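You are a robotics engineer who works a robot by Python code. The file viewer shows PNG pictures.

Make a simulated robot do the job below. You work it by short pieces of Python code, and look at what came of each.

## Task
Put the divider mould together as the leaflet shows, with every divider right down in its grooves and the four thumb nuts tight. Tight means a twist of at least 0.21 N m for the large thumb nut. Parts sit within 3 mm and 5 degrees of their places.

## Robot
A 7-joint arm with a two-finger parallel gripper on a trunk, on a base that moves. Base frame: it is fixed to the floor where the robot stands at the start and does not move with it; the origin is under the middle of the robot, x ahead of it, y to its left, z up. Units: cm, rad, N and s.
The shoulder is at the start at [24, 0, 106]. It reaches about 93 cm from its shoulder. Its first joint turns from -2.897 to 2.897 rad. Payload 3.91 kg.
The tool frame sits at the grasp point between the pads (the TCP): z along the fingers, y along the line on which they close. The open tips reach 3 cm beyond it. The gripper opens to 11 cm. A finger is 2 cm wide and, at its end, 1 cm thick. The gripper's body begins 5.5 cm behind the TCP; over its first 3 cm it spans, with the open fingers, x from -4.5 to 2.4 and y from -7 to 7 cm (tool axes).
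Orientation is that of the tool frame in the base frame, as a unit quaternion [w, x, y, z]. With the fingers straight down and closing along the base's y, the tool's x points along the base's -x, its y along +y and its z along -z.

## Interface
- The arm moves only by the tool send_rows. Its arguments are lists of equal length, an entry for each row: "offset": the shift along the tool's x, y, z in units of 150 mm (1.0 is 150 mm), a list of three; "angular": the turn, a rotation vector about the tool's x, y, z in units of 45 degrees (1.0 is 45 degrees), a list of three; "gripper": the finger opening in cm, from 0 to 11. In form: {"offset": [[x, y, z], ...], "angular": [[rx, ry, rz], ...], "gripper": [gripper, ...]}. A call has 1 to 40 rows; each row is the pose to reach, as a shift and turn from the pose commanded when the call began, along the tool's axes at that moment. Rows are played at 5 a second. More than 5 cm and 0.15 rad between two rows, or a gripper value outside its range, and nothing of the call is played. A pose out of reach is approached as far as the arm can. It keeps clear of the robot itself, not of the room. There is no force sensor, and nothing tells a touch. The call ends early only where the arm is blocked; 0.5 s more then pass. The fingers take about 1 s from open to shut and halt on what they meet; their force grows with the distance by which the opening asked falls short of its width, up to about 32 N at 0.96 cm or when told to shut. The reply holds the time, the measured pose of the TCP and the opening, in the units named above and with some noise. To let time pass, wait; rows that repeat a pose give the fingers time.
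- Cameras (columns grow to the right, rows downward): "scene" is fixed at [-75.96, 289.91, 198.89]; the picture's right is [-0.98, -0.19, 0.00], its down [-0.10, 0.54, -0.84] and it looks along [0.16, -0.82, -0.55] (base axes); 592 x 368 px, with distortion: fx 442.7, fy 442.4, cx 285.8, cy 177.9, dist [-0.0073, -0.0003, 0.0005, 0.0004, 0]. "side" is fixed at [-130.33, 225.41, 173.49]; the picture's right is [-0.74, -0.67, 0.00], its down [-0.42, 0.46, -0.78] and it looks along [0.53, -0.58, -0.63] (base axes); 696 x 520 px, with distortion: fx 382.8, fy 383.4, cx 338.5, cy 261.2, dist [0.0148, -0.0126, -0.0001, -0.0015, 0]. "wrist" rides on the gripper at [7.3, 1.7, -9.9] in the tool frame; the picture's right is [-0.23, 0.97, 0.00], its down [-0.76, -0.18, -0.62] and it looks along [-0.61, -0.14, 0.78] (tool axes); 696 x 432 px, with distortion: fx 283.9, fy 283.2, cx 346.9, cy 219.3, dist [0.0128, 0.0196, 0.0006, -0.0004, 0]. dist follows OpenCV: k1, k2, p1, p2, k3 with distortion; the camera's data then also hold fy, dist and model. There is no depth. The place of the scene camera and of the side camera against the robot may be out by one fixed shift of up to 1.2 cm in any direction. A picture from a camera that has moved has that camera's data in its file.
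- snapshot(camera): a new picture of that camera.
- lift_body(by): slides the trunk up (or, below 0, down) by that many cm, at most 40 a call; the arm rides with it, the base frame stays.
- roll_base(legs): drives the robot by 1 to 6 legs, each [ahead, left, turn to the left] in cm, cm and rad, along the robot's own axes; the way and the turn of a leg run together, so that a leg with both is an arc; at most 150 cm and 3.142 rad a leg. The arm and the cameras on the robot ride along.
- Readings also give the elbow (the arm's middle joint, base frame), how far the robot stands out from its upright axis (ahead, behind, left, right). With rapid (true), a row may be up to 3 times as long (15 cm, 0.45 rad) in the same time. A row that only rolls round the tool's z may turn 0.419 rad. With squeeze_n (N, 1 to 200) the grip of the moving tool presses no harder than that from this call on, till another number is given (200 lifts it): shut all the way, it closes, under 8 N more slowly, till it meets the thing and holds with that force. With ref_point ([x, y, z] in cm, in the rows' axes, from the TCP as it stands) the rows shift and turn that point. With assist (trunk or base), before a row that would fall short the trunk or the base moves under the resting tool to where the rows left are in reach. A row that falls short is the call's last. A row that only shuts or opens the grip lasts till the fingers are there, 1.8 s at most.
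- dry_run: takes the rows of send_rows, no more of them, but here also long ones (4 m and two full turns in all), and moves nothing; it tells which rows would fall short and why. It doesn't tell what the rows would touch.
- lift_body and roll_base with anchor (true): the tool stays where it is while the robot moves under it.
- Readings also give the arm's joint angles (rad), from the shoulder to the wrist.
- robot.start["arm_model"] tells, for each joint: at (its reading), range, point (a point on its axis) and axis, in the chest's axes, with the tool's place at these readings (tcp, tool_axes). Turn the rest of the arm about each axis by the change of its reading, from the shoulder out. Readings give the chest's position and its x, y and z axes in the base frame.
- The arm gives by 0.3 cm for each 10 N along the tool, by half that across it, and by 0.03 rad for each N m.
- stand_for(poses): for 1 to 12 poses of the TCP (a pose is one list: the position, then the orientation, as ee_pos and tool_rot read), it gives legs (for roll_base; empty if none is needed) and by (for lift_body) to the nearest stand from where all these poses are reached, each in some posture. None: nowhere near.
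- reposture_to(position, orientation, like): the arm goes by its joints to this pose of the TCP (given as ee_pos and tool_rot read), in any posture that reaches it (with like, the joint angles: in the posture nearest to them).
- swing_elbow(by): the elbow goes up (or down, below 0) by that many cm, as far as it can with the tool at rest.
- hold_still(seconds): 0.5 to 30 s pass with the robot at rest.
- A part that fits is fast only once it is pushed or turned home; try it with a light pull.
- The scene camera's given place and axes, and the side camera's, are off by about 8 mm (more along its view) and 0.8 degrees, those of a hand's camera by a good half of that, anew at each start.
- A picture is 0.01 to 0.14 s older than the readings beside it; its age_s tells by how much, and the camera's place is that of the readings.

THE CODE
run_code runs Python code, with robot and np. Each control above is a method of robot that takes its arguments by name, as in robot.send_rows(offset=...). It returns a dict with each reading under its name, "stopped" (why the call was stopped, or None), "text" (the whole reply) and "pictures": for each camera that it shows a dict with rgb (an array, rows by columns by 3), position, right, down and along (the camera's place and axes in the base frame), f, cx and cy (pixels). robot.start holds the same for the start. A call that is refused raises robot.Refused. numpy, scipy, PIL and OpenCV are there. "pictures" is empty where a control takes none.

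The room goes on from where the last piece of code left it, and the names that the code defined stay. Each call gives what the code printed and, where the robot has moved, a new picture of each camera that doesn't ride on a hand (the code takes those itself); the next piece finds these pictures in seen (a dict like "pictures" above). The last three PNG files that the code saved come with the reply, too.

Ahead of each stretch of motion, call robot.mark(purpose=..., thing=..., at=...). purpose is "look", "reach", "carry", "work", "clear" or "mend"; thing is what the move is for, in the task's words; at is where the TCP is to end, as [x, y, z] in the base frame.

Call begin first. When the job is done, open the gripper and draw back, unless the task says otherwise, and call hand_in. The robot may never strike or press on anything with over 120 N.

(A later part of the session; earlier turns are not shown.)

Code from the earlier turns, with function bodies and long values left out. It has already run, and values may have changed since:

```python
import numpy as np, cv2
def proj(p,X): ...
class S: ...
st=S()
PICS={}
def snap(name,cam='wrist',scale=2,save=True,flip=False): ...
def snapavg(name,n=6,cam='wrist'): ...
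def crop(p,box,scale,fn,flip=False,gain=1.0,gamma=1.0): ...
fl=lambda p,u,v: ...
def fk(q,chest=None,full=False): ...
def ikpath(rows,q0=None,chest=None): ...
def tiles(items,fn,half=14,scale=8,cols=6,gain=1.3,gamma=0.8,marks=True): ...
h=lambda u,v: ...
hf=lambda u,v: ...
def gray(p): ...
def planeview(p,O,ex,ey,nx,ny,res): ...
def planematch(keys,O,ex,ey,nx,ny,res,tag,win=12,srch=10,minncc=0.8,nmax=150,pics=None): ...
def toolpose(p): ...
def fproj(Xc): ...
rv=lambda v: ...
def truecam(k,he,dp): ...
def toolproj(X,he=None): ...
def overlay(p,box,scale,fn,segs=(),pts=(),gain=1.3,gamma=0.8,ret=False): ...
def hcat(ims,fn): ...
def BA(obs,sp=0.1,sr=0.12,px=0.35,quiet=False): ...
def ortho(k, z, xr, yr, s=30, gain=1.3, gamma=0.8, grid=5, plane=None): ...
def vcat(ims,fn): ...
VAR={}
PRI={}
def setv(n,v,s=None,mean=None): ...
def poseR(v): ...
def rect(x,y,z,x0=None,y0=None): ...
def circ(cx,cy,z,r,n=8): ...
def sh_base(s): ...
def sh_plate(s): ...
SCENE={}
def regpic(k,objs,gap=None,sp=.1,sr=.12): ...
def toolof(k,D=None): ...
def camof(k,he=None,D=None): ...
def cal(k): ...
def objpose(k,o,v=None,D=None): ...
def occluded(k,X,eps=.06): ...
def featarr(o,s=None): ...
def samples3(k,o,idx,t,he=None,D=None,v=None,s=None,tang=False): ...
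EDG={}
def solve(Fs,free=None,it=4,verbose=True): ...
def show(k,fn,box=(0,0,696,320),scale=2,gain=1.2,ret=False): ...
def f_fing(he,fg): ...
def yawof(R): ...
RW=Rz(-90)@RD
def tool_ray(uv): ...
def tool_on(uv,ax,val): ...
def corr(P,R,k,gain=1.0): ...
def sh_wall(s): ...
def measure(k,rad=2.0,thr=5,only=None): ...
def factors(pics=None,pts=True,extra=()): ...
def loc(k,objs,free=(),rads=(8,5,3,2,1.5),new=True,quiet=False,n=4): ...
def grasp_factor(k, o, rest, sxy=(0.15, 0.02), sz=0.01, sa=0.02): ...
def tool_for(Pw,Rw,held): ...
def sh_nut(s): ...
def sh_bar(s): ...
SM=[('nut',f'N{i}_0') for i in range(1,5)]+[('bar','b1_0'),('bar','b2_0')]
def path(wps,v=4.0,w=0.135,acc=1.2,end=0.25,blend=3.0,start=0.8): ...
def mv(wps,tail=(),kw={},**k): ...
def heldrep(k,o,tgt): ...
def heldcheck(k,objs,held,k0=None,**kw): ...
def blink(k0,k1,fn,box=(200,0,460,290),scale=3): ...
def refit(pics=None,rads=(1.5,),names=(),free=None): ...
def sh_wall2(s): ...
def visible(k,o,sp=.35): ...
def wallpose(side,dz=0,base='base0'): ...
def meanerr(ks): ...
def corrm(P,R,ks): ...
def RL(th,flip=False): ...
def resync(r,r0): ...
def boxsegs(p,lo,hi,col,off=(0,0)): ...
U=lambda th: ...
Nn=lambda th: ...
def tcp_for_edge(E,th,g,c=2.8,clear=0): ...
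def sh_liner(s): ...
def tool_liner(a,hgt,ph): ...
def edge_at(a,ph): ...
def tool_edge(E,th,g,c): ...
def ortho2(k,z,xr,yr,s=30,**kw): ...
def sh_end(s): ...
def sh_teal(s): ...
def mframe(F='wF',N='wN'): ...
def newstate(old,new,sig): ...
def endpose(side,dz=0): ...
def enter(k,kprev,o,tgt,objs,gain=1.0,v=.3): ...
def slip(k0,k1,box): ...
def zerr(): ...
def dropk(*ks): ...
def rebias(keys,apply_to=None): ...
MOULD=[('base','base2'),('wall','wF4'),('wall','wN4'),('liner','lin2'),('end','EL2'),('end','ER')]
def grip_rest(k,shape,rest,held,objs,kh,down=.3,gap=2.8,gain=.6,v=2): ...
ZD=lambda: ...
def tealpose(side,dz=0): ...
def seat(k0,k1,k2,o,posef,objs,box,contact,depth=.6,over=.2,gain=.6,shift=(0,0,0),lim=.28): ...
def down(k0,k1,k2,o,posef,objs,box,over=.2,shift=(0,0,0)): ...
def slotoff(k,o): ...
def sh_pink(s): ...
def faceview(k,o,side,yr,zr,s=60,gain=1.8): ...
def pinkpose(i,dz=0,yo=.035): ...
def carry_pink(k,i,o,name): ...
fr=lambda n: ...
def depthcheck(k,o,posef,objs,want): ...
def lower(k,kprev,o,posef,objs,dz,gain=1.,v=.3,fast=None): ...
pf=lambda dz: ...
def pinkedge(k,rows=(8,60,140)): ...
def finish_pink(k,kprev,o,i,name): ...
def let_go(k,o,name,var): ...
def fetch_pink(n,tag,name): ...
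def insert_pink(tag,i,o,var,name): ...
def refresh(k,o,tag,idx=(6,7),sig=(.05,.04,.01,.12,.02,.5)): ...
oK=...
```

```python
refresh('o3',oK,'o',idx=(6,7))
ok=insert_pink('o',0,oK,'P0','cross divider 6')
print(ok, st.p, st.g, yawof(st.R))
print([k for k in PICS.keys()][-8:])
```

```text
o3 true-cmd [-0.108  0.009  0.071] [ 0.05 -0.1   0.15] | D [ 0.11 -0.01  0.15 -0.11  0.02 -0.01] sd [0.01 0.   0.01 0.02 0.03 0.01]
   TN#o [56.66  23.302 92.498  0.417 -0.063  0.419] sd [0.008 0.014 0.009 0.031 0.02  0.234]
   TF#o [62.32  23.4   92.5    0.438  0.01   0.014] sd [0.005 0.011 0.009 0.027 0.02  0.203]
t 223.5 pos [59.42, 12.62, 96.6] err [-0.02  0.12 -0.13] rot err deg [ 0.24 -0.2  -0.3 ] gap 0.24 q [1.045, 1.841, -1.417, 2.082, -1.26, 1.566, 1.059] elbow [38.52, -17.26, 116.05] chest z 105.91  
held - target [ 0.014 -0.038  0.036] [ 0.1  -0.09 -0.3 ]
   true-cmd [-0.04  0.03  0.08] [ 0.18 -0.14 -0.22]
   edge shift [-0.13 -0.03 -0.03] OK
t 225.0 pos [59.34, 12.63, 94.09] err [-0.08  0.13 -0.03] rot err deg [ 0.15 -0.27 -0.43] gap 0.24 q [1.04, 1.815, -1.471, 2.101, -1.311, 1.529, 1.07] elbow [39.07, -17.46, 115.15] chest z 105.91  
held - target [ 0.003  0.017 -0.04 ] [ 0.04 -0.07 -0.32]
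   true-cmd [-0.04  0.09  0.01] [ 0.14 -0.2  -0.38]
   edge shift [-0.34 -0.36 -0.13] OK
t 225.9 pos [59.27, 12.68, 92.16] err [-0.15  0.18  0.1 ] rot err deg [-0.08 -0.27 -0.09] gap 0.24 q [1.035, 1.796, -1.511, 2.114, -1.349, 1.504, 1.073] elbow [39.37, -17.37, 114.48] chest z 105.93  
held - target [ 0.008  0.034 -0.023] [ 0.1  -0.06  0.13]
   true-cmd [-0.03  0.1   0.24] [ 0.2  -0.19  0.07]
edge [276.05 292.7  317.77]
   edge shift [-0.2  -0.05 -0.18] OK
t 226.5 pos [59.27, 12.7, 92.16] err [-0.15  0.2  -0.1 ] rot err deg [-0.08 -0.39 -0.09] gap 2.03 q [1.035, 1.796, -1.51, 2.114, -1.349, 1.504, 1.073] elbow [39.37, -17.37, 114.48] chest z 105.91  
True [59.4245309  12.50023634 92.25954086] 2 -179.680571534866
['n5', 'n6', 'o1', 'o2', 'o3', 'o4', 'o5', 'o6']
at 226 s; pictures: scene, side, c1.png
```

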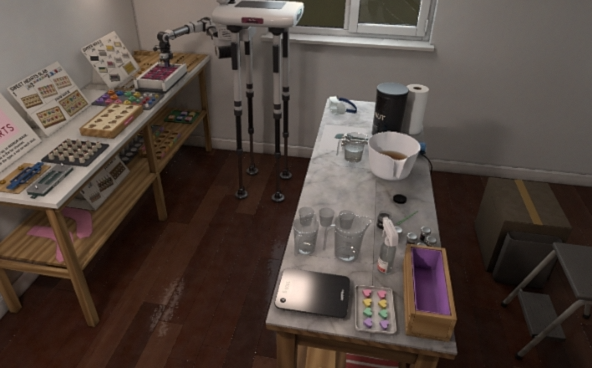

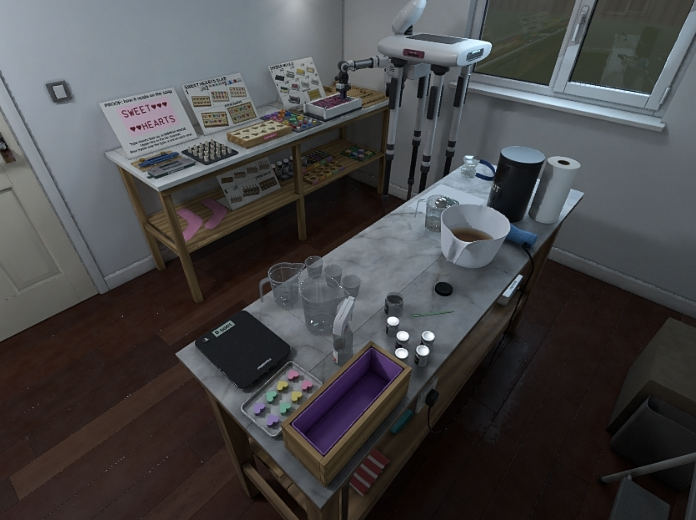

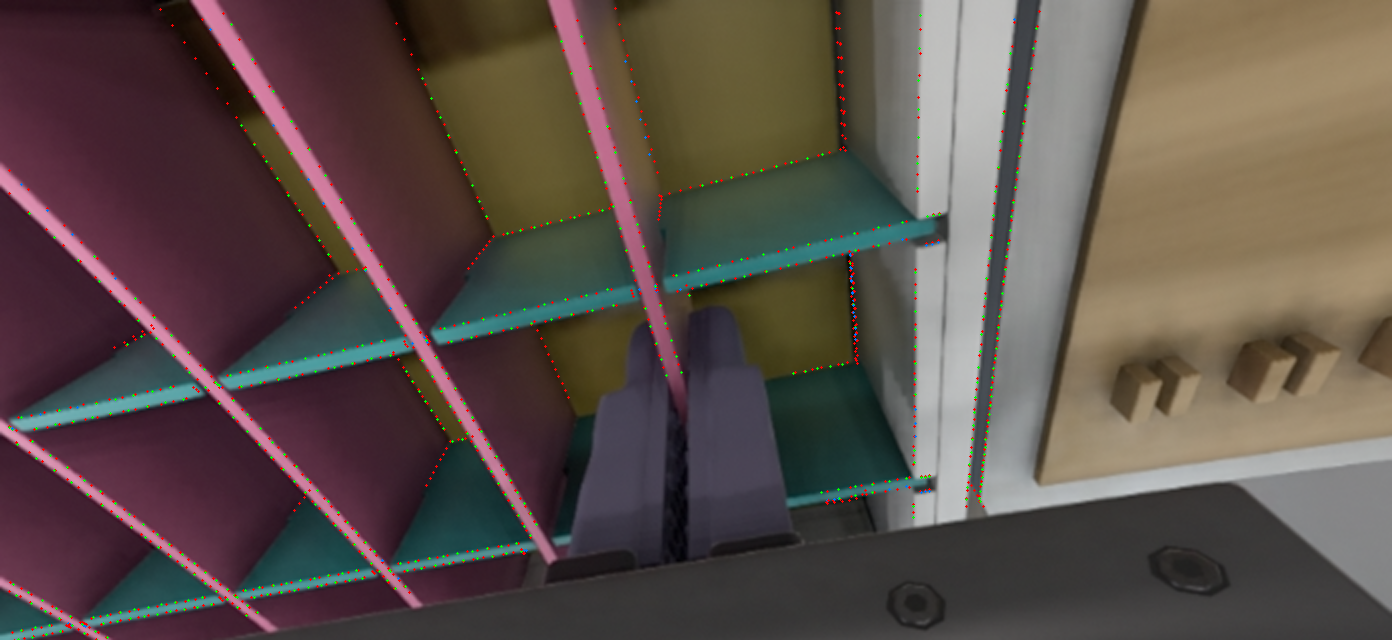

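```python
import inspect
from PIL import Image
for k in PICS:
    if k[0] in 'abcdw':
        try:
            P,R=toolof(k); print(k,P.round(1),round(yawof(R)), np.round(R[:,2],2))
        except Exception as e: print(k,e)
print(PICS['a1'].keys())
Image.fromarray(np.vstack([np.hstack([PICS['a1']['rgb'],PICS['a2']['rgb']]),np.hstack([PICS['b1']['rgb'],PICS['b2']['rgb']])]).astype(np.uint8)).save('c1.png')
```

```text
a1 [ 60.   17.8 115.8] 13 [ 0.2  -0.   -0.98]
a2 [ 78.9  17.9 111.5] 15 [ 0.58 -0.   -0.81]
b1 [ 76.1  14.  112.1] -50 [-0. -0. -1.]
b2 [ 78.   -4.2 108.8] -90 [-0.  0. -1.]
w0 [ 33.4  34.6 121.6] 0 [ 0. -0. -1.]
c1 [ 80.  -17.9  95.2] -90 [-0. -0. -1.]
c2 [ 79.8 -18.2  90.5] -90 [-0.    0.01 -1.  ]
c3 [ 79.6 -18.3 100. ] -90 [-0.    0.01 -1.  ]
c4 [ 69.1  14.4 102.8] -90 [-0.  0. -1.]
c5 [ 69.1  14.4 102.8] -90 [-0.  0. -1.]
c6 [ 69.1  23.5 100.3] -90 [-0.01  0.01 -1.  ]
c7 [68.9 23.3 99.6] -90 [-0.01  0.01 -1.  ]
c8 [68.9 23.4 98.5] -90 [-0.01  0.01 -1.  ]
c9 [68.9 23.2 91.9] -90 [-0.    0.01 -1.  ]
d1 [ 70.1  12.  103. ] -90 [ 0.  0. -1.]
d2 [ 85.  -18.1  95.1] -90 [-0.  0. -1.]
d3 [ 85.1 -18.2  90.6] -90 [-0.  0. -1.]
d4 [ 49.8  23.2 100.9] 90 [-0.   -0.01 -1.  ]
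d5 [50.  23.3 99.9] 90 [-0.01  0.   -1.  ]
d6 [49.9 23.5 99.7] 90 [ 0.01 -0.   -1.  ]
d70 [49.8 23.4 99.6] 90 [ 0.01 -0.01 -1.  ]
d71 [49.8 23.4 99.6] 90 [ 0.01 -0.01 -1.  ]
d72 [49.8 23.4 99.6] 90 [ 0.01 -0.01 -1.  ]
d8 [49.9 23.5 98.8] 90 [ 0. -0. -1.]
d9 [49.7 23.3 91.9] 90 [ 0.01  0.   -1.  ]
dict_keys(['position', 'right', 'down', 'along', 'f', 'cx', 'cy', 'fy', 'dist', 'model', 'age_s', 'rgb', 'cmd', 'meas', 'tool'])
at 226 s; pictures: c1.png
```

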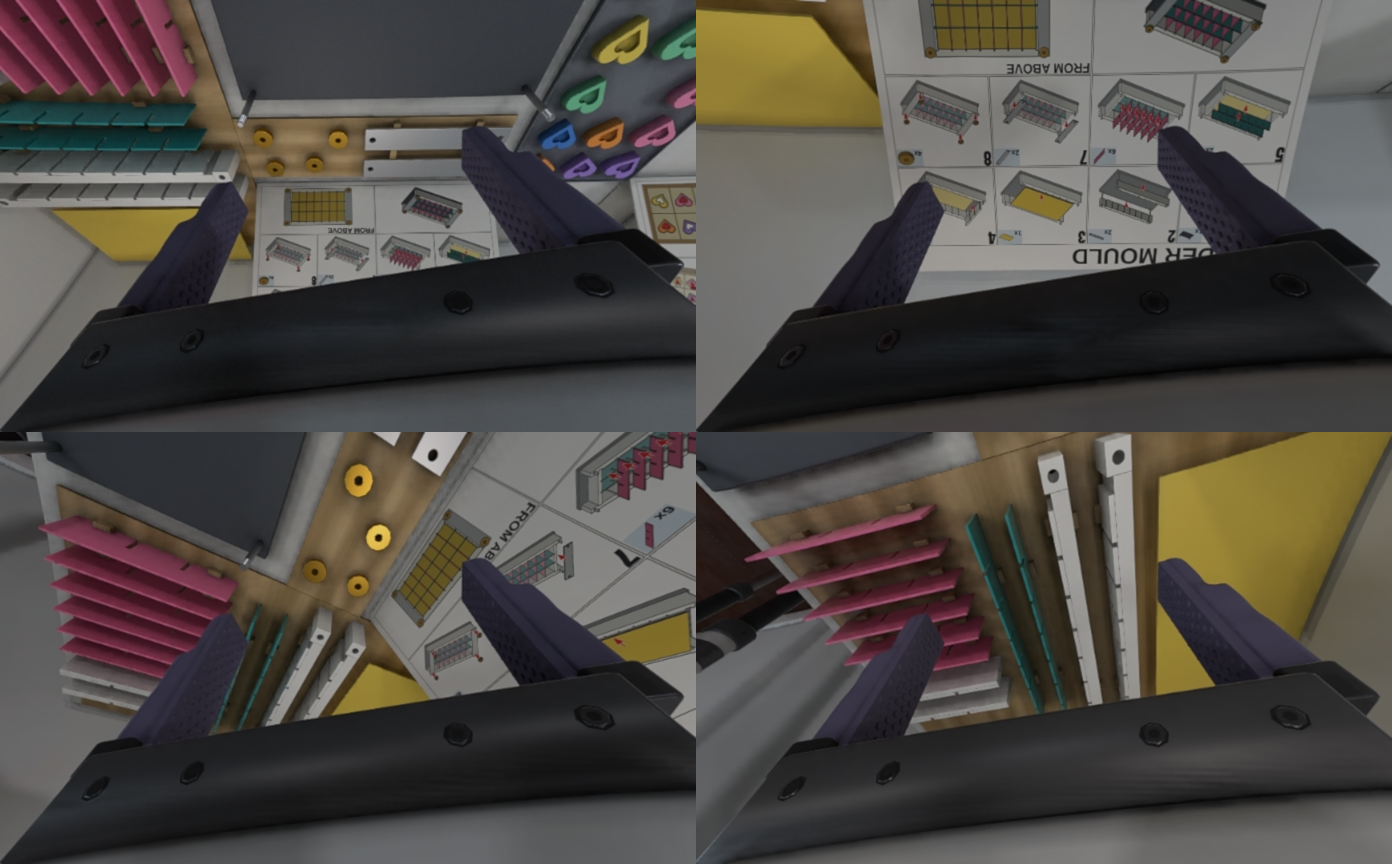

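```python
crop(PICS['a2'],(330,250,540,432),6,'c1.png',flip=True,gain=1.5)
crop(PICS['a1'],(240,100,530,240),5,'c2.png',flip=False,gain=1.5)
print([k for k in SCENE if any(o[0]=='bar' for o in SCENE[k])])
print([(k,[ (o[1],len(EDG[(k,o)][0])) for o in SCENE[k] if o[0] in('bar','nut') and (k,o) in EDG]) for k in SCENE if any(o[0]=='bar' for o in SCENE[k])])
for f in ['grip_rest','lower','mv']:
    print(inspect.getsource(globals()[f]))
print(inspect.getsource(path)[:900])
```

```text
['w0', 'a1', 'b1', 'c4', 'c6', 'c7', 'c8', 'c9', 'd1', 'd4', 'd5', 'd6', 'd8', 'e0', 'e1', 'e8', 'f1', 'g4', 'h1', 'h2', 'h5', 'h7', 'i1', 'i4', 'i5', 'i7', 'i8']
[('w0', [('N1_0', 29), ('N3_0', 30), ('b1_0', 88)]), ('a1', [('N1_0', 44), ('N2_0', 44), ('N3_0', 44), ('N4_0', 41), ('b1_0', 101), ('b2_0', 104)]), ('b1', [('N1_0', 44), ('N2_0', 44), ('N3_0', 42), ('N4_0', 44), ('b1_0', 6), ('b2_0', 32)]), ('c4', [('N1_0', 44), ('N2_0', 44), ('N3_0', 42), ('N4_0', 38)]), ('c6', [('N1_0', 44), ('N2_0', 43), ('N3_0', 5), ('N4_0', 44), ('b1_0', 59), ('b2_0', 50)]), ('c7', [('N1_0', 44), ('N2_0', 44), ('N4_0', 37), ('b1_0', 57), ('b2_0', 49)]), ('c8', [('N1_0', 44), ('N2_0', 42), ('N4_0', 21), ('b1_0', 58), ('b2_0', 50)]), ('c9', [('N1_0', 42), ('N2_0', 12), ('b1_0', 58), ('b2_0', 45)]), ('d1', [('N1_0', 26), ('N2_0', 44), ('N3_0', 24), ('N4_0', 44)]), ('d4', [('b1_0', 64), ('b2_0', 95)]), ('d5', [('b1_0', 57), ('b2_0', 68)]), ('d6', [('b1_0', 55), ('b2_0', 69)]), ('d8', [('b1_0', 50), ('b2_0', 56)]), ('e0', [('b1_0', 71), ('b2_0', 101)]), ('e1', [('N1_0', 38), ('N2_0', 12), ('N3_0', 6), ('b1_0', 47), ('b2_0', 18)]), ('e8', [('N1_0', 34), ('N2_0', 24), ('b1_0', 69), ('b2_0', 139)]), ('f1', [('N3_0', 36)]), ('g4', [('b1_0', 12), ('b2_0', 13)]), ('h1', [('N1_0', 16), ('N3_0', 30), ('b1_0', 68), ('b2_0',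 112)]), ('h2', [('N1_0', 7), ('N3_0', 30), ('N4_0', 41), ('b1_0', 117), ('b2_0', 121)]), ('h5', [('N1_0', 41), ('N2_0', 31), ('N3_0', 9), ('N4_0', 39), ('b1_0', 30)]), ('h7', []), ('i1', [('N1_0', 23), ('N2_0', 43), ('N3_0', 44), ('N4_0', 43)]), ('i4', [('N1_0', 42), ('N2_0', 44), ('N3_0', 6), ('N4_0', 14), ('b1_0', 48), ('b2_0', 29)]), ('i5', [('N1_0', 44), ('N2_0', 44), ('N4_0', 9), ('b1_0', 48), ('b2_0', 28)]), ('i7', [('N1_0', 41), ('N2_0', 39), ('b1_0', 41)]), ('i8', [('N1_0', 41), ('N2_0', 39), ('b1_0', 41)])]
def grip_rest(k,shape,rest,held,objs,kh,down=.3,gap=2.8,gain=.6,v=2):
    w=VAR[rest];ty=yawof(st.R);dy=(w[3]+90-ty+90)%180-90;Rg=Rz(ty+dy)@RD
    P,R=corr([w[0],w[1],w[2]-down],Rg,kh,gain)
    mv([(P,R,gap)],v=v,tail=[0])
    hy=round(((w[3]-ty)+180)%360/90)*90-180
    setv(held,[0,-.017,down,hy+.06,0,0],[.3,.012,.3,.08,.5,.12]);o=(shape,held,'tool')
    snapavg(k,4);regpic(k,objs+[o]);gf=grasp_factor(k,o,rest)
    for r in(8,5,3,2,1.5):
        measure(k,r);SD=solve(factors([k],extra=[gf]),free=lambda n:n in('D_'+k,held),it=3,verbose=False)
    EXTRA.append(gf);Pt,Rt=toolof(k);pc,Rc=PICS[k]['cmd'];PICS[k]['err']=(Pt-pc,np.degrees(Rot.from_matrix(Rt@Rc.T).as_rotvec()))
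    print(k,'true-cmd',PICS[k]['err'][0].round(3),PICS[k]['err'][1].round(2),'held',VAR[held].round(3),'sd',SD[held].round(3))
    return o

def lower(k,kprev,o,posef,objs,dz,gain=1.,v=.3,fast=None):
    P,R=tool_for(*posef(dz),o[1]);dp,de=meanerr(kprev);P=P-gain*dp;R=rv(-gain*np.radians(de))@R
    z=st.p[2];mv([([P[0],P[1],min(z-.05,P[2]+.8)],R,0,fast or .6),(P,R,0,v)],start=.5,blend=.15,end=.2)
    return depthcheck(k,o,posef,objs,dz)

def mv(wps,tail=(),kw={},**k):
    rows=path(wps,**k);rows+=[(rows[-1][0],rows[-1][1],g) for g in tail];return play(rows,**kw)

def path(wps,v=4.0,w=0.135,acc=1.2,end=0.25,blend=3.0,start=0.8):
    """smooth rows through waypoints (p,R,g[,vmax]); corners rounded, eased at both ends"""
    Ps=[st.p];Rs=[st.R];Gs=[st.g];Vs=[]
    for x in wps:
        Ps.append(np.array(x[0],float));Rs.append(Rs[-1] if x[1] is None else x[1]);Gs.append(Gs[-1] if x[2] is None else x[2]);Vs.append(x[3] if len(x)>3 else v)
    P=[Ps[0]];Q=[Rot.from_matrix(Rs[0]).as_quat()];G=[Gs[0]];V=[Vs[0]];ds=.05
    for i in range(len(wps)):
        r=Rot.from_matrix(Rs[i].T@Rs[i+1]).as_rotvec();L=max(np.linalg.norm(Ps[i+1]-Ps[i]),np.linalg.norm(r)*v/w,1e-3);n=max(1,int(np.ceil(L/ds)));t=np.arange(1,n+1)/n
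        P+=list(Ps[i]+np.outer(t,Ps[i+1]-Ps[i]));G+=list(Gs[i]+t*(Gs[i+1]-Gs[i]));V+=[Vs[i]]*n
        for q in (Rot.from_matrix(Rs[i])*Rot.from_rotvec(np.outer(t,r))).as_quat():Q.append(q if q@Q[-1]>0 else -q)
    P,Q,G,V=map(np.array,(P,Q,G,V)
at 226 s; pictures: c1.png, c2.png
```

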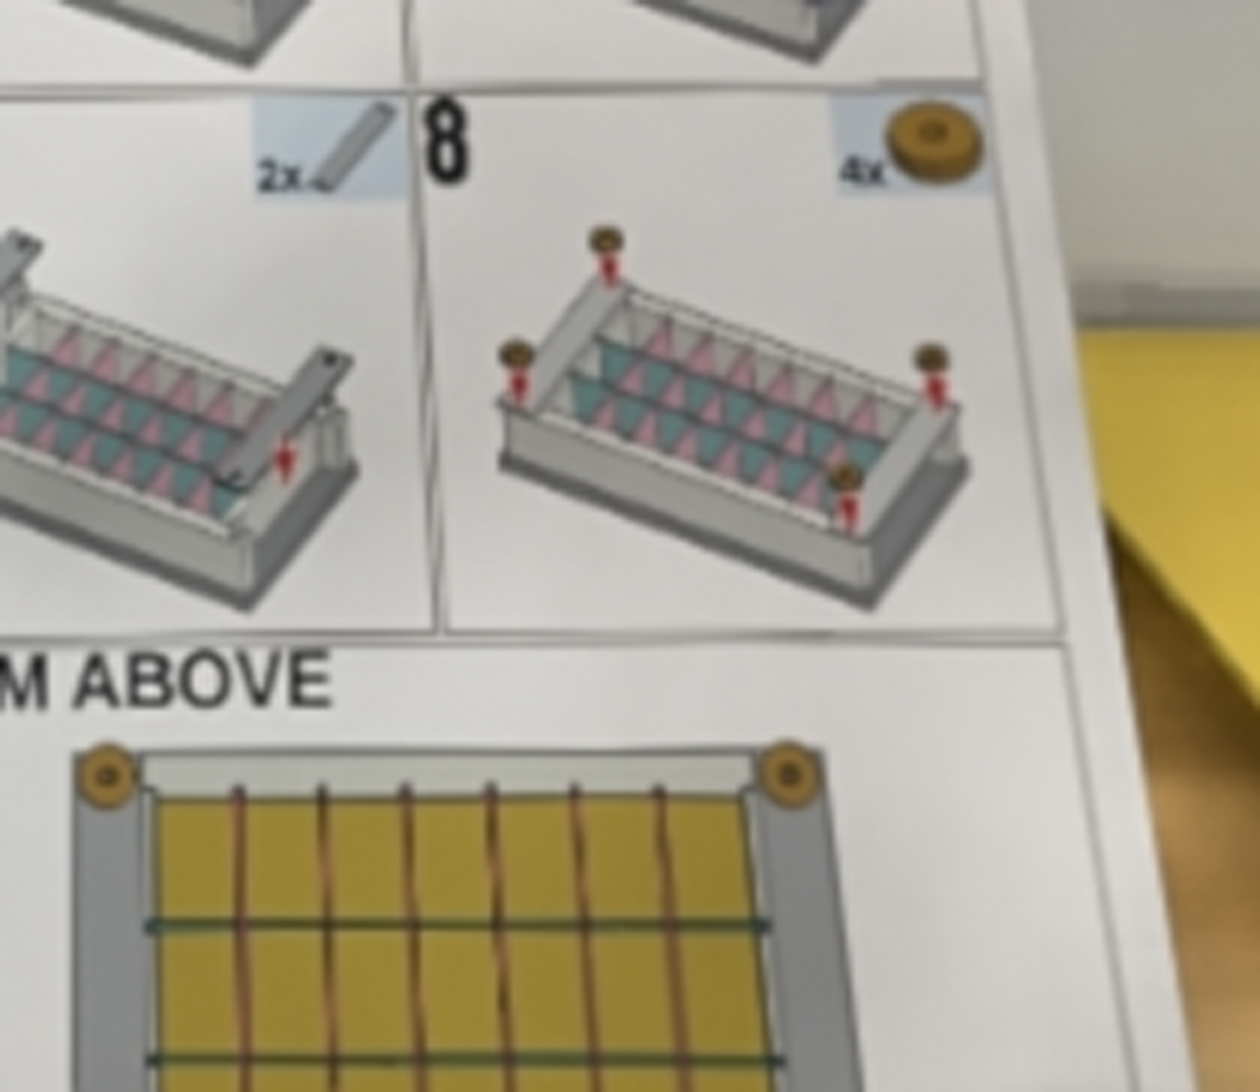

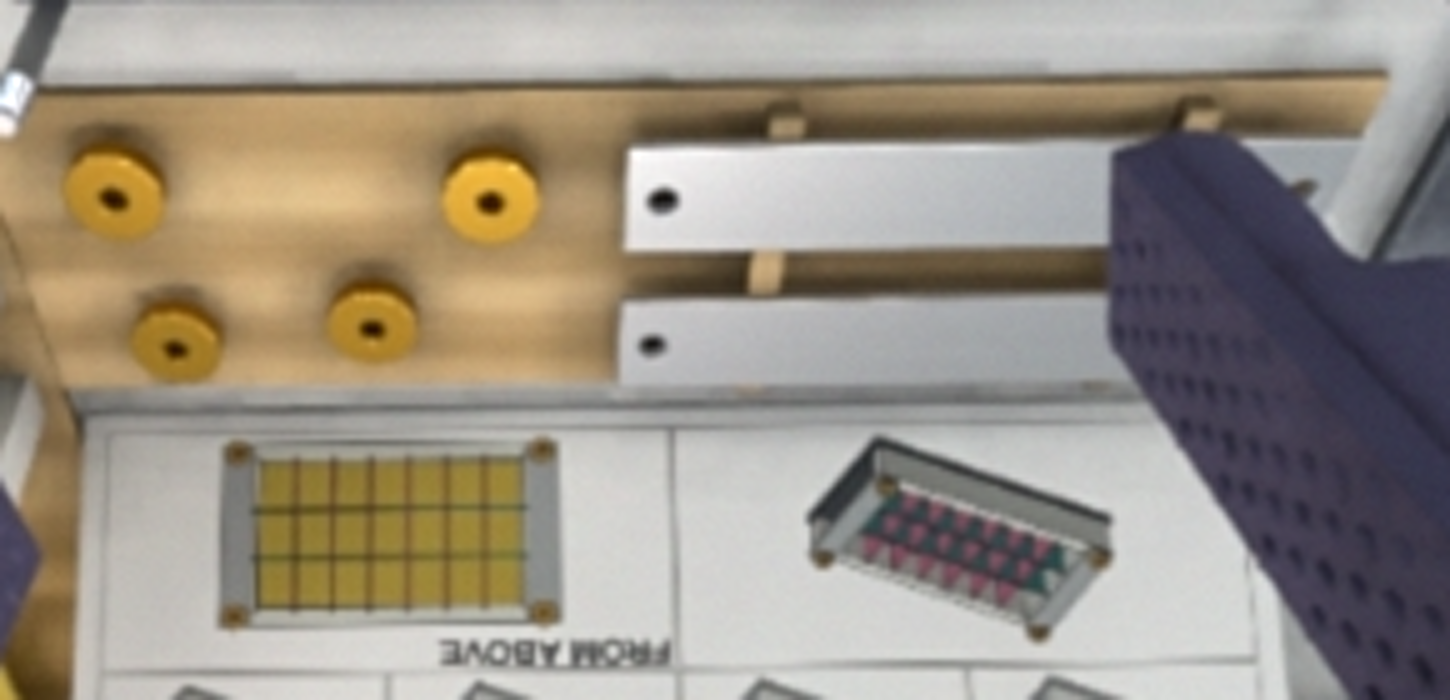

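```python
def view_at(k,X,half=(60,40),scale=6,gain=1.5):
    c=cal(k);uv=proj(c,np.array([X]))[0] if 'proj' in globals() else None
    a=PICS[k].get('rgbf',PICS[k]['rgb']).astype(np.float32)
    x0,y0=int(uv[0]-half[0]),int(uv[1]-half[1]);pad=200
    a=cv2.copyMakeBorder(a,pad,pad,pad,pad,cv2.BORDER_CONSTANT,value=0)
    a=a[y0+pad:y0+pad+2*half[1],x0+pad:x0+pad+2*half[0]]
    a=cv2.resize(a,None,fx=scale,fy=scale,interpolation=cv2.INTER_CUBIC)
    a=np.clip(a*gain,0,255).astype(np.uint8);cv2.putText(a,k,(5,20),0,.7,(255,0,0),2);return a
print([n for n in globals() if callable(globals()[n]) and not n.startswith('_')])
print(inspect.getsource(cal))
for k in ['c6','c9','d4','e1','e8','h1','h2','h5','i1','i4','i7']:
    print(k,np.round(cal(k)['position'],1))
print(VAR['EL2'],VAR['ER'],VAR['S_end'])
```

```text
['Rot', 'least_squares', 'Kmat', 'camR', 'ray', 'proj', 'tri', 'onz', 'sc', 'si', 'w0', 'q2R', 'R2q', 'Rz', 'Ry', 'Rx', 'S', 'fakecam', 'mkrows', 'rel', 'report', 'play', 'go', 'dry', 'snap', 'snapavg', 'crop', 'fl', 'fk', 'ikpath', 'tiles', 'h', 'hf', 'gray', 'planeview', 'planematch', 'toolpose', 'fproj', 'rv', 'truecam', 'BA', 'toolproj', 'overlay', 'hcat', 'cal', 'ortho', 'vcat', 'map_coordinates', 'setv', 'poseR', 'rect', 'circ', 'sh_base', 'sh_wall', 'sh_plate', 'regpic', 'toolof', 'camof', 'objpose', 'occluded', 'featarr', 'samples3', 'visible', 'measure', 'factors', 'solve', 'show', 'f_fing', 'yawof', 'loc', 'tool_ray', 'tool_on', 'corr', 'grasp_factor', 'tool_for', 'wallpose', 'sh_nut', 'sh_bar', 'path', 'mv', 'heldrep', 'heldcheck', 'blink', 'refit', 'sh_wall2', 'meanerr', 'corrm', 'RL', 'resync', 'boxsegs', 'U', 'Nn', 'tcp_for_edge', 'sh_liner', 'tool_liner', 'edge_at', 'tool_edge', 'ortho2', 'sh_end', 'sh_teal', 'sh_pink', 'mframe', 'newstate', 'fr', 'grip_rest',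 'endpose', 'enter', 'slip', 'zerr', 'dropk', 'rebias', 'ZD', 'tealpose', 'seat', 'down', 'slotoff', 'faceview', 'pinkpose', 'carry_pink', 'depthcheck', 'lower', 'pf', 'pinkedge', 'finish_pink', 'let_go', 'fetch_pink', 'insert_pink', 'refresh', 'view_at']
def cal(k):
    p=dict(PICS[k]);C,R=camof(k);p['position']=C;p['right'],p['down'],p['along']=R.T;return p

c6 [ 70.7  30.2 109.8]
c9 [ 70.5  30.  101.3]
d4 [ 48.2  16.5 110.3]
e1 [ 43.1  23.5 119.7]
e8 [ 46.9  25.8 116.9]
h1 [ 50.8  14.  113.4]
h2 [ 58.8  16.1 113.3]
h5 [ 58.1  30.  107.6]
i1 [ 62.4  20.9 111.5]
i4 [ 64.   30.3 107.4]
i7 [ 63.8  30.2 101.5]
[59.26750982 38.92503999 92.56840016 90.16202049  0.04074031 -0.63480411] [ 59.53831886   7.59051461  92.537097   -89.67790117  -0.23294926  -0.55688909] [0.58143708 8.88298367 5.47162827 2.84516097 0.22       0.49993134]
at 226 s; pictures: none, as the robot has not moved
```

```python
def view_at(k,X,half=(60,40),scale=6,gain=1.5,marks=()):
    c=cal(k);uv=np.array(proj(c,np.array(X))).reshape(-1)[:2]
    a=PICS[k].get('rgbf',PICS[k]['rgb']).astype(np.float32)
    x0,y0=int(uv[0]-half[0]),int(uv[1]-half[1]);pad=400
    a=cv2.copyMakeBorder(a,pad,pad,pad,pad,cv2.BORDER_CONSTANT,value=0)
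    a=a[y0+pad:y0+pad+2*half[1],x0+pad:x0+pad+2*half[0]]
    a=cv2.resize(a,None,fx=scale,fy=scale,interpolation=cv2.INTER_CUBIC)
    a=np.clip(a*gain,0,255).astype(np.uint8);cv2.putText(a,k,(5,20),0,.7,(255,0,0),2)
    for m in marks:
        u=np.array(proj(c,np.array(m))).reshape(-1)[:2];cv2.circle(a,(int((u[0]-x0+.5)*scale),int((u[1]-y0+.5)*scale)),1,(255,0,0),-1)
    return a
X=[76.4,19.5,87]
ims=[view_at(k,X,(58,45),6,marks=[[74.58,20.81,87.09-d] for d in(0,.5,1,1.5)]) for k in ['c9','i7','h5','h2']]
Image.fromarray(np.vstack([np.hstack(ims[:2]),np.hstack(ims[2:])])).save('c1.png')
ims=[view_at(k,[76.4,26,87],(58,45),6) for k in ['c9','i7','h1','h2']]
Image.fromarray(np.vstack([np.hstack(ims[:2]),np.hstack(ims[2:])])).save('c2.png')
```

```text
at 226 s; pictures: c1.png, c2.png
```

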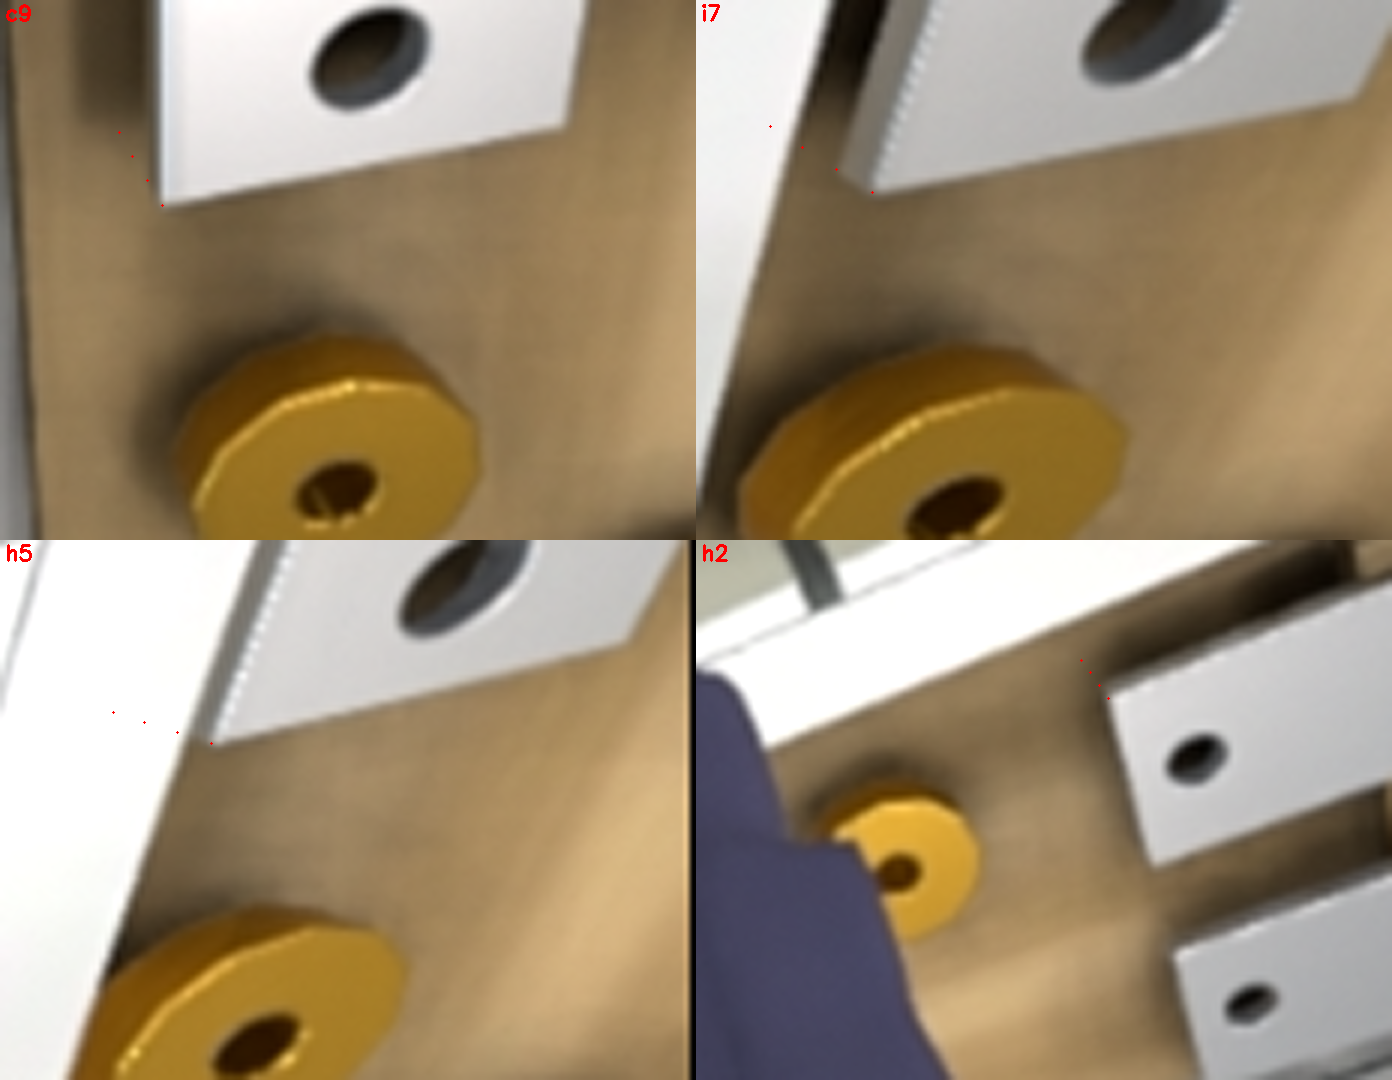

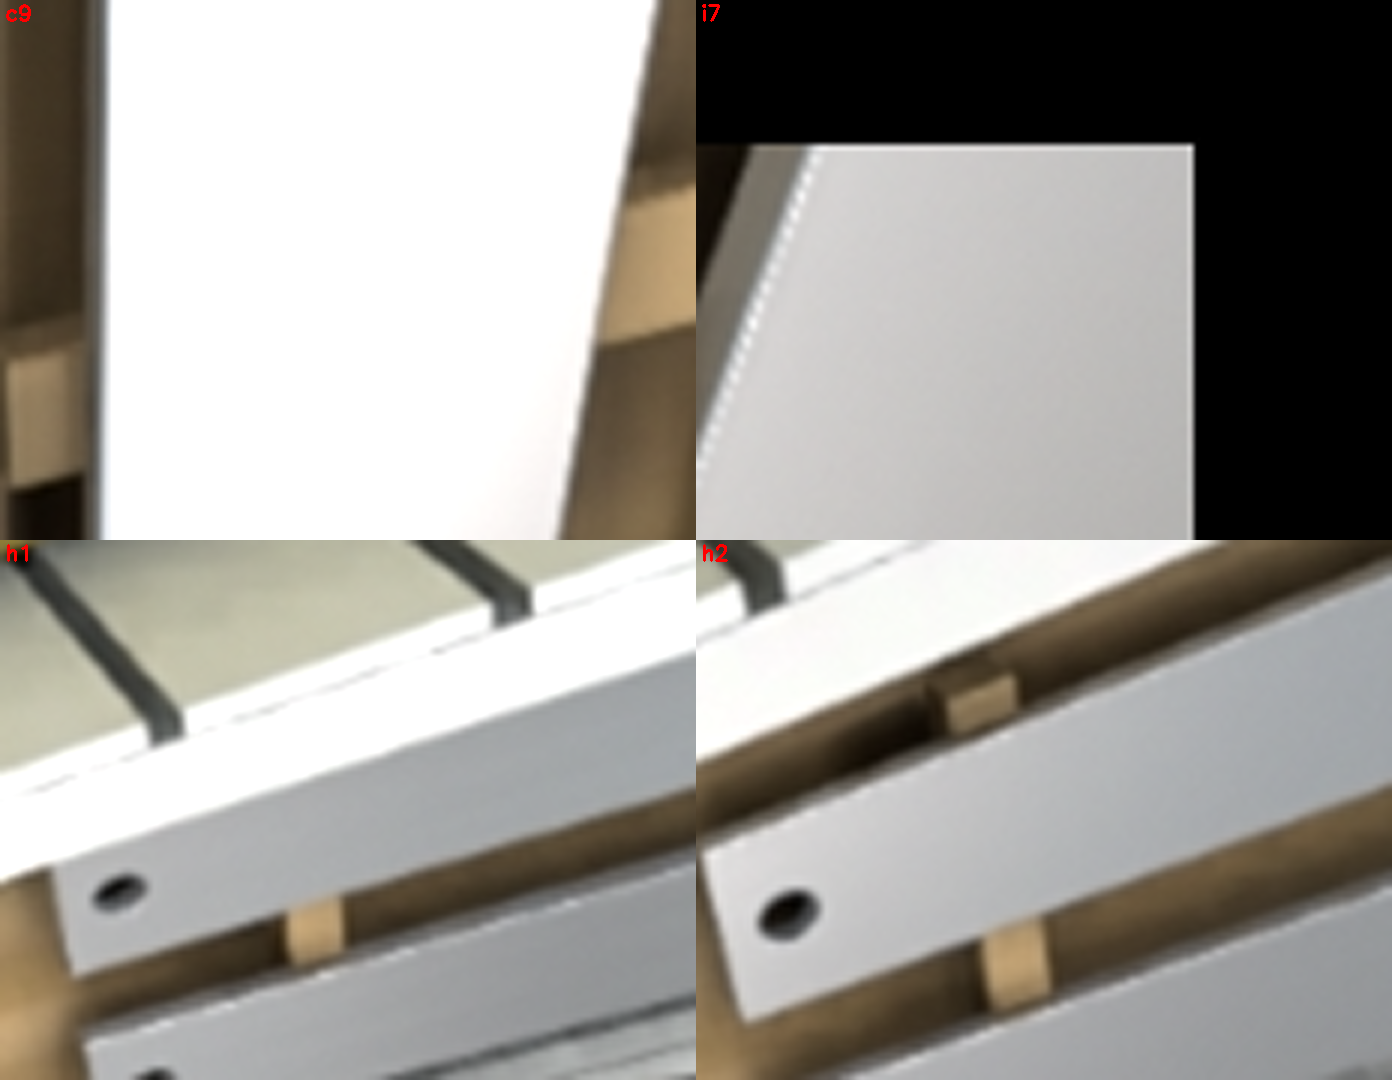

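```python
for n in VAR:
    if not n.startswith('D_') and len(VAR[n])!=6: print(n,VAR[n].round(3))
def ring(c,R,z,n=24): return [[c[0]+R*np.cos(a),c[1]+R*np.sin(a),z] for a in np.arange(n)*2*np.pi/n]
c=VAR['N1_0']
ims=[view_at(k,c[:3]-[0,0,.5],(43,36),8,marks=ring(c,1.47,c[2]-.04,48)+ring(c,1.47,c[2]-1.0,48)+ring(c,1.47,c[2]-1.3,24)) for k in ['c9','i7','h5','c6']]
Image.fromarray(np.vstack([np.hstack(ims[:2]),np.hstack(ims[2:])])).save('c1.png')
```

```text
fing [-0.044 -0.085  0.091]
S_base [10.621 19.223  1.295  9.519 17.413  0.371  7.648]
S_wall [ 0.993 18.594  5.469 17.407  0.459  4.286 14.95  16.262  0.5    0.223]
S_liner [ 8.392 14.899  0.28 ]
P_L0 [ 95.188  22.255 101.094]
P_L1 [92.883  4.302 97.58 ]
P_L10 [90.69  15.551 92.725]
P_L102 [86.785 17.508 86.696]
P_L104 [92.569 20.242 96.674]
P_L105 [87.915 16.205 88.645]
P_L106 [92.139 27.    95.872]
P_L11 [93.394 25.392 97.838]
P_L110 [90.987 22.566 94.187]
P_L111 [90.614 23.249 93.546]
P_L112 [86.606 23.325 86.524]
P_L113 [92.307 18.944 96.241]
P_L114 [92.256 25.874 96.096]
P_L116 [92.742 26.581 96.878]
P_L12 [90.474 22.169 93.111]
P_L14 [ 94.465   5.286 100.139]
P_L15 [90.446 35.452 92.9  ]
P_L16 [90.798 19.597 93.686]
P_L17 [92.882 14.236 97.458]
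P_L18 [89.033 28.071 90.567]
P_L19 [92.342 32.2   96.326]
P_L2 [93.866  9.557 99.227]
P_L20 [88.98  38.231 90.348]
P_L21 [92.427 11.424 95.868]
P_L22 [92.225 21.583 96.006]
P_L23 [89.342 36.088 91.007]
P_L24 [89.881  7.02  92.304]
P_L25 [90.015 18.67  92.152]
P_L26 [91.175 25.804 94.182]
P_L27 [92.309 23.812 96.172]
P_L28 [88.867 36.521 90.104]
P_L29 [89.891 14.798 91.426]
P_L3 [92.984 11.299 97.575]
P_L30 [91.068  5.84  94.324]
P_L31 [92.245 33.894 96.314]
P_L32 [89.536 12.12  91.789]
P_L33 [91.19  35.901 94.253]
P_L34 [91.156 15.9   94.221]
P_L35 [90.058 17.635 92.099]
P_L36 [89.766 13.433 91.553]
P_L37 [89.938  8.093 92.264]
P_L38 [92.118 14.163 95.91 ]
P_L39 [93.214 20.245 98.22 ]
P_L4 [90.507 18.482 93.157]
P_L40 [91.971  4.114 96.045]
P_L41 [89.932 16.174 91.394]
P_L42 [88.608 29.73  89.62 ]
P_L43 [88.942 14.836 90.083]
P_L44 [ 95.191  23.475 101.2  ]
P_L45 [89.002 17.477 90.035]
P_L46 [88.907 12.1   90.105]
P_L47 [92.733 25.469 96.829]
P_L48 [89.388  9.554 91.924]
P_L49 [88.849  8.031 90.138]
P_L5 [90.489 20.634 93.081]
P_L50 [89.085 16.193 90.049]
P_L51 [88.801 13.481 90.232]
P_L52 [92.2   15.189 95.964]
P_L53 [92.675 20.252 97.247]
P_L54 [92.896 24.086 97.128]
P_L55 [91.758  6.069 95.594]
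P_L58 [89.396 10.896 91.928]
P_L59 [90.946 33.021 93.877]
P_L6 [ 94.585  22.433 100.033]
P_L60 [90.95  22.853 94.028]
P_L61 [92.815 10.038 97.476]
P_L62 [88.912 10.746 90.208]
P_L63 [90.56  12.806 94.188]
P_L64 [91.889 16.314 95.578]
P_L65 [92.157 26.939 95.889]
P_L66 [ 94.416   3.133 100.446]
P_L68 [92.545 29.192 96.58 ]
P_L69 [89.775 35.428 91.721]
P_L7 [92.398 35.875 96.322]
P_L70 [89.069 30.254 90.423]
P_L71 [88.943  9.489 90.401]
P_L72 [90.826  2.868 93.842]
P_L73 [92.214  5.469 96.505]
P_L74 [93.132  8.732 97.967]
P_L75 [91.781 35.922 95.291]
P_L76 [88.676 32.464 89.806]
P_L78 [92.499 15.882 97.125]
P_L79 [93.343 18.792 97.916]
P_L8 [90.542 16.598 92.993]
P_L81 [92.74   6.06  97.074]
P_L82 [91.882 25.798 95.451]
P_L83 [97.222  7.738 92.915]
P_L84 [92.893  7.45  97.5  ]
P_L85 [92.93  17.842 97.67 ]
P_L86 [92.052  7.519 95.847]
P_L87 [91.716 17.354 95.94 ]
P_L88 [90.46  20.688 93.082]
P_L89 [90.452 21.715 93.102]
P_L9 [93.118 21.566 97.576]
P_L90 [93.079 21.539 97.561]
P_L91 [90.498 19.483 93.152]
P_L92 [92.193 21.543 96.023]
P_L93 [89.983 18.635 92.171]
P_L94 [92.309 23.887 96.139]
P_L95 [91.159 25.769 94.216]
P_L96 [92.883 24.06  97.19 ]
P_L97 [86.774  7.046 86.798]
P_L98 [92.757 25.458 96.852]
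P_L99 [87.136 16.134 87.171]
P_N1 [76.423 16.736 87.011]
P_N2 [81.249 12.707 86.973]
P_N3 [76.165  5.488 87.037]
P_N4 [82.01   6.152 87.002]
P_bar1R [76.304 21.885 87.176]
P_bar2R [81.992 21.921 87.068]
P_board [48.291  1.291 85.477]
P_linNL [88.774 -3.173 89.401]
P_p1f [67.753 -1.156 90.72 ]
P_p1n [50.038 -1.114 90.771]
P_p2n [49.998 -4.537 90.721]
P_p3n [50.027 -7.934 90.647]
P_p4n [ 50.034 -11.294  90.696]
P_p5n [ 50.02  -14.738  90.673]
P_seam [73.514  1.38  85.501]
P_w1L [79.842 -0.717 91.146]
P_w2L [85.053 -0.704 91.174]
S_nut [1.436 0.416 0.8  ]
S_bar [ 1.789 10.611  0.4    9.52   0.474]
at 226 s; pictures: c1.png
```

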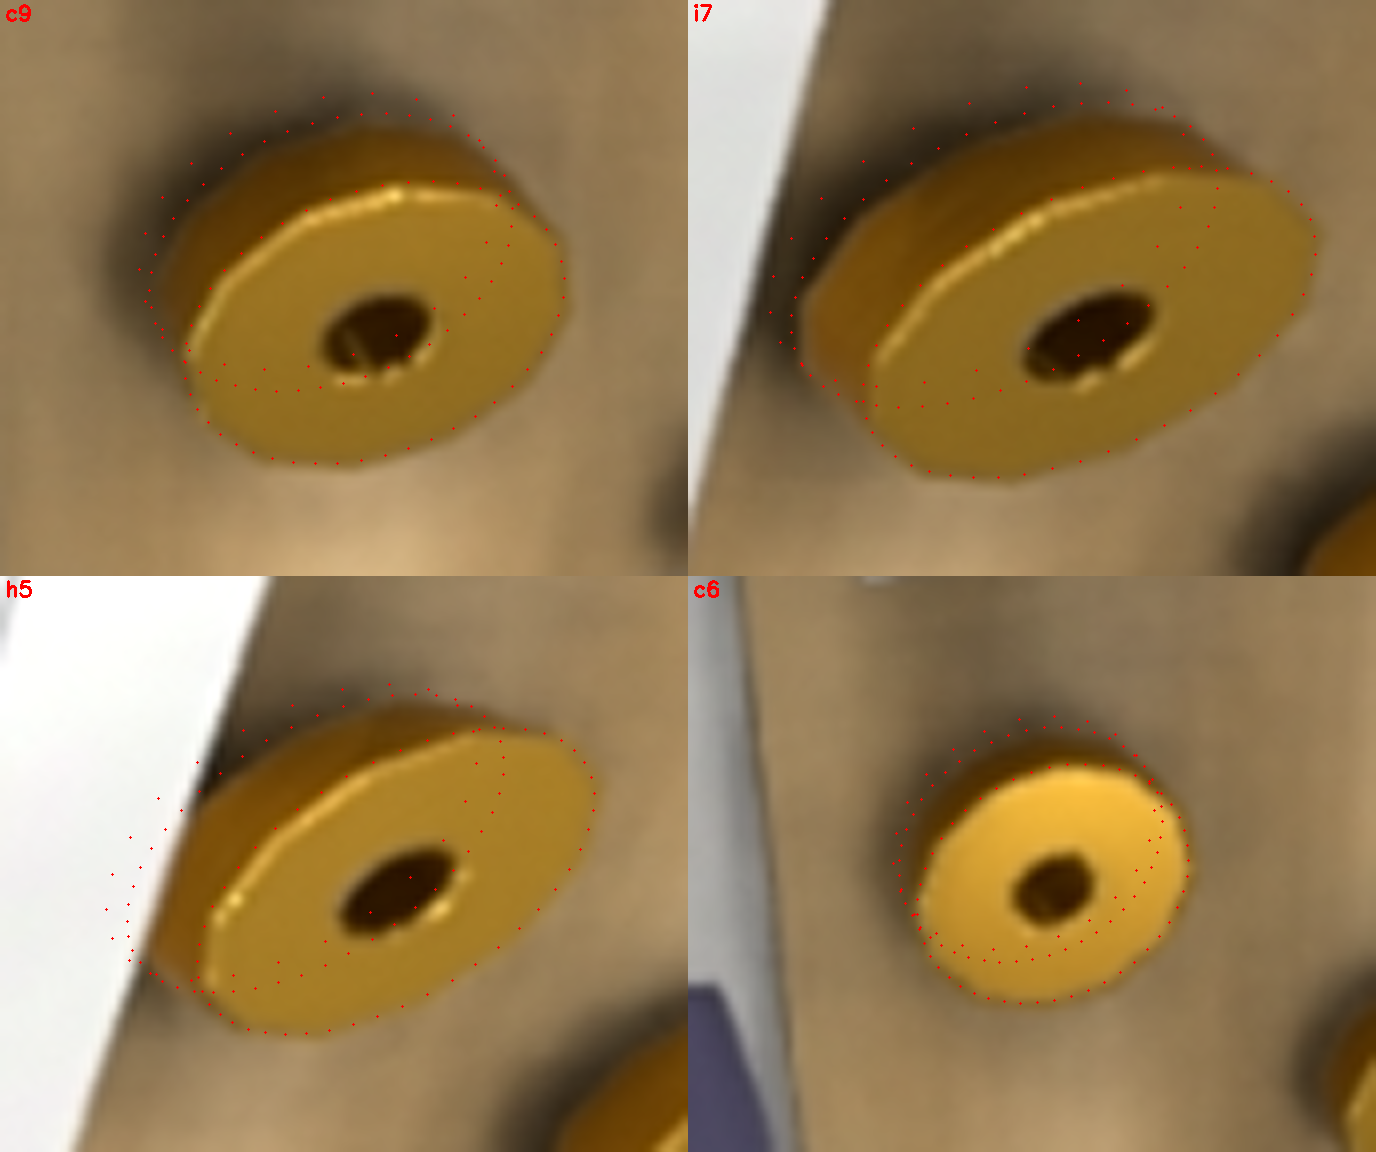

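```python
he=VAR['he'];print(he)
hh=np.r_[he[:3],np.radians(he[3:])]
for d in (2,2.5,2.8,3,3.3,3.6):
    print(d,toolproj([[9.52-d+.48,0,2.31],[9.52-d,0,2.31],[9.52-d,0,3.5],[9.52-d,0,5.5]],hh).round(0).tolist())
VAR['S_bar'][2]=.5; print(PRI['S_bar'],PRI['S_nut'],PRI['b1_0'])
print(SCENE.keys())
```

```text
[-0.5001592  -0.11096562  0.49732833 -0.51422974 -0.14687476  0.14283827]
2 [[282.0, -47.0], [288.0, -25.0], [293.0, -23.0], [300.0, -21.0]]
2.5 [[288.0, -24.0], [293.0, -4.0], [298.0, -4.0], [304.0, -5.0]]
2.8 [[291.0, -11.0], [297.0, 8.0], [301.0, 6.0], [306.0, 4.0]]
3 [[294.0, -3.0], [299.0, 15.0], [303.0, 13.0], [308.0, 10.0]]
3.3 [[297.0, 9.0], [302.0, 26.0], [305.0, 23.0], [310.0, 19.0]]
3.6 [[300.0, 20.0], [305.0, 37.0], [308.0, 33.0], [312.0, 27.0]]
(array([ 1.6  , 10.6  ,  0.4  ,  9.517,  0.45 ]), array([0.3 , 0.3 , 0.01, 0.05, 0.1 ])) (array([1.35, 0.33, 0.8 ]), array([0.1 , 0.1 , 0.01])) (array([76.28582581, 31.39352895, 87.15250876,  0.        ,  0.        ,  0.        ]), array([1.   , 1.   , 1.   , 2.   , 0.001, 0.001]))
dict_keys(['w0', 'a1', 'a2', 'b1', 'b2', 'c1', 'c2', 'c3', 'c4', 'c6', 'c7', 'c8', 'c9', 'd1', 'd2', 'd3', 'd4', 'd5', 'd6', 'd8', 'e0', 'e1', 'e2', 'e3', 'e8', 'f1', 'f2', 'f3', 'f4', 'g1', 'g2', 'g3', 'g4', 'h1', 'h2', 'h3', 'h4', 'h5', 'h7', 'i1', 'i2', 'i3', 'i4', 'i5', 'i7', 'i8', 'j1', 'j2', 'j3', 'j4', 'k1', 'k2', 'k3', 'l1', 'l2', 'l3', 'm1', 'm2', 'm3', 'n1', 'n2', 'n3', 'o1', 'o2', 'o3'])
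at 226 s; pictures: none, as the robot has not moved
```

```python
PRI['S_bar'][0][2]=.5
w=VAR['b1_0'];DOFF=3.1
robot.mark(purpose='reach',thing='clamp bar 1',at=[round(w[0],1),round(w[1]+DOFF,1),89.4])
mv([([st.p[0],st.p[1],99.7],None,2),([w[0],w[1]+DOFF,99.5],RW,4.6),([w[0],w[1]+DOFF,93.0],RW,4.6)],blend=2.5)
loc('p1',MOULD+SM,['b1_0','b2_0'])
show('p1','c1.png')
Image.fromarray(ortho2('p1',86.6,(70,88),(20,44),40)).save('c2.png')
```

```text
t 230.7 pos [76.52, 34.57, 93.12] err [0.15 0.05 0.12] rot err deg [ 0.    0.   -0.16] gap 4.56 q [0.225, 1.698, -1.543, 1.211, -1.459, 1.639, -0.578] elbow [54.11, 6.22, 110.47] chest z 105.94  
p1 true-cmd [0.11  0.001 0.165] [ 0.2   0.14 -0.24] | D [ 0.07 -0.01 -0.01  0.08  0.16  0.09] sd [0.01 0.01 0.01 0.03 0.04 0.03]
   b1_0 [76.328 31.385 87.166 -0.087  0.     0.   ] sd [0.012 0.01  0.044 0.063 0.001 0.001]
   b2_0 [81.913 31.421 87.165 -0.302 -0.     0.   ] sd [0.022 1.    0.044 0.139 0.001 0.001]
Traceback (most recent call last):
  File "code96", line 7, in <module>
    Image.fromarray(ortho2('p1',86.6,(70,88),(20,44),40)).save('c2.png')
    ~~~~~~~~~~~~~~~^^^^^^^^^^^^^^^^^^^^^^^^^^^^^^^^^^^^^^
TypeError: a bytes-like object is required, not 'Image'
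at 231 s; pictures: scene, side, c1.png
```

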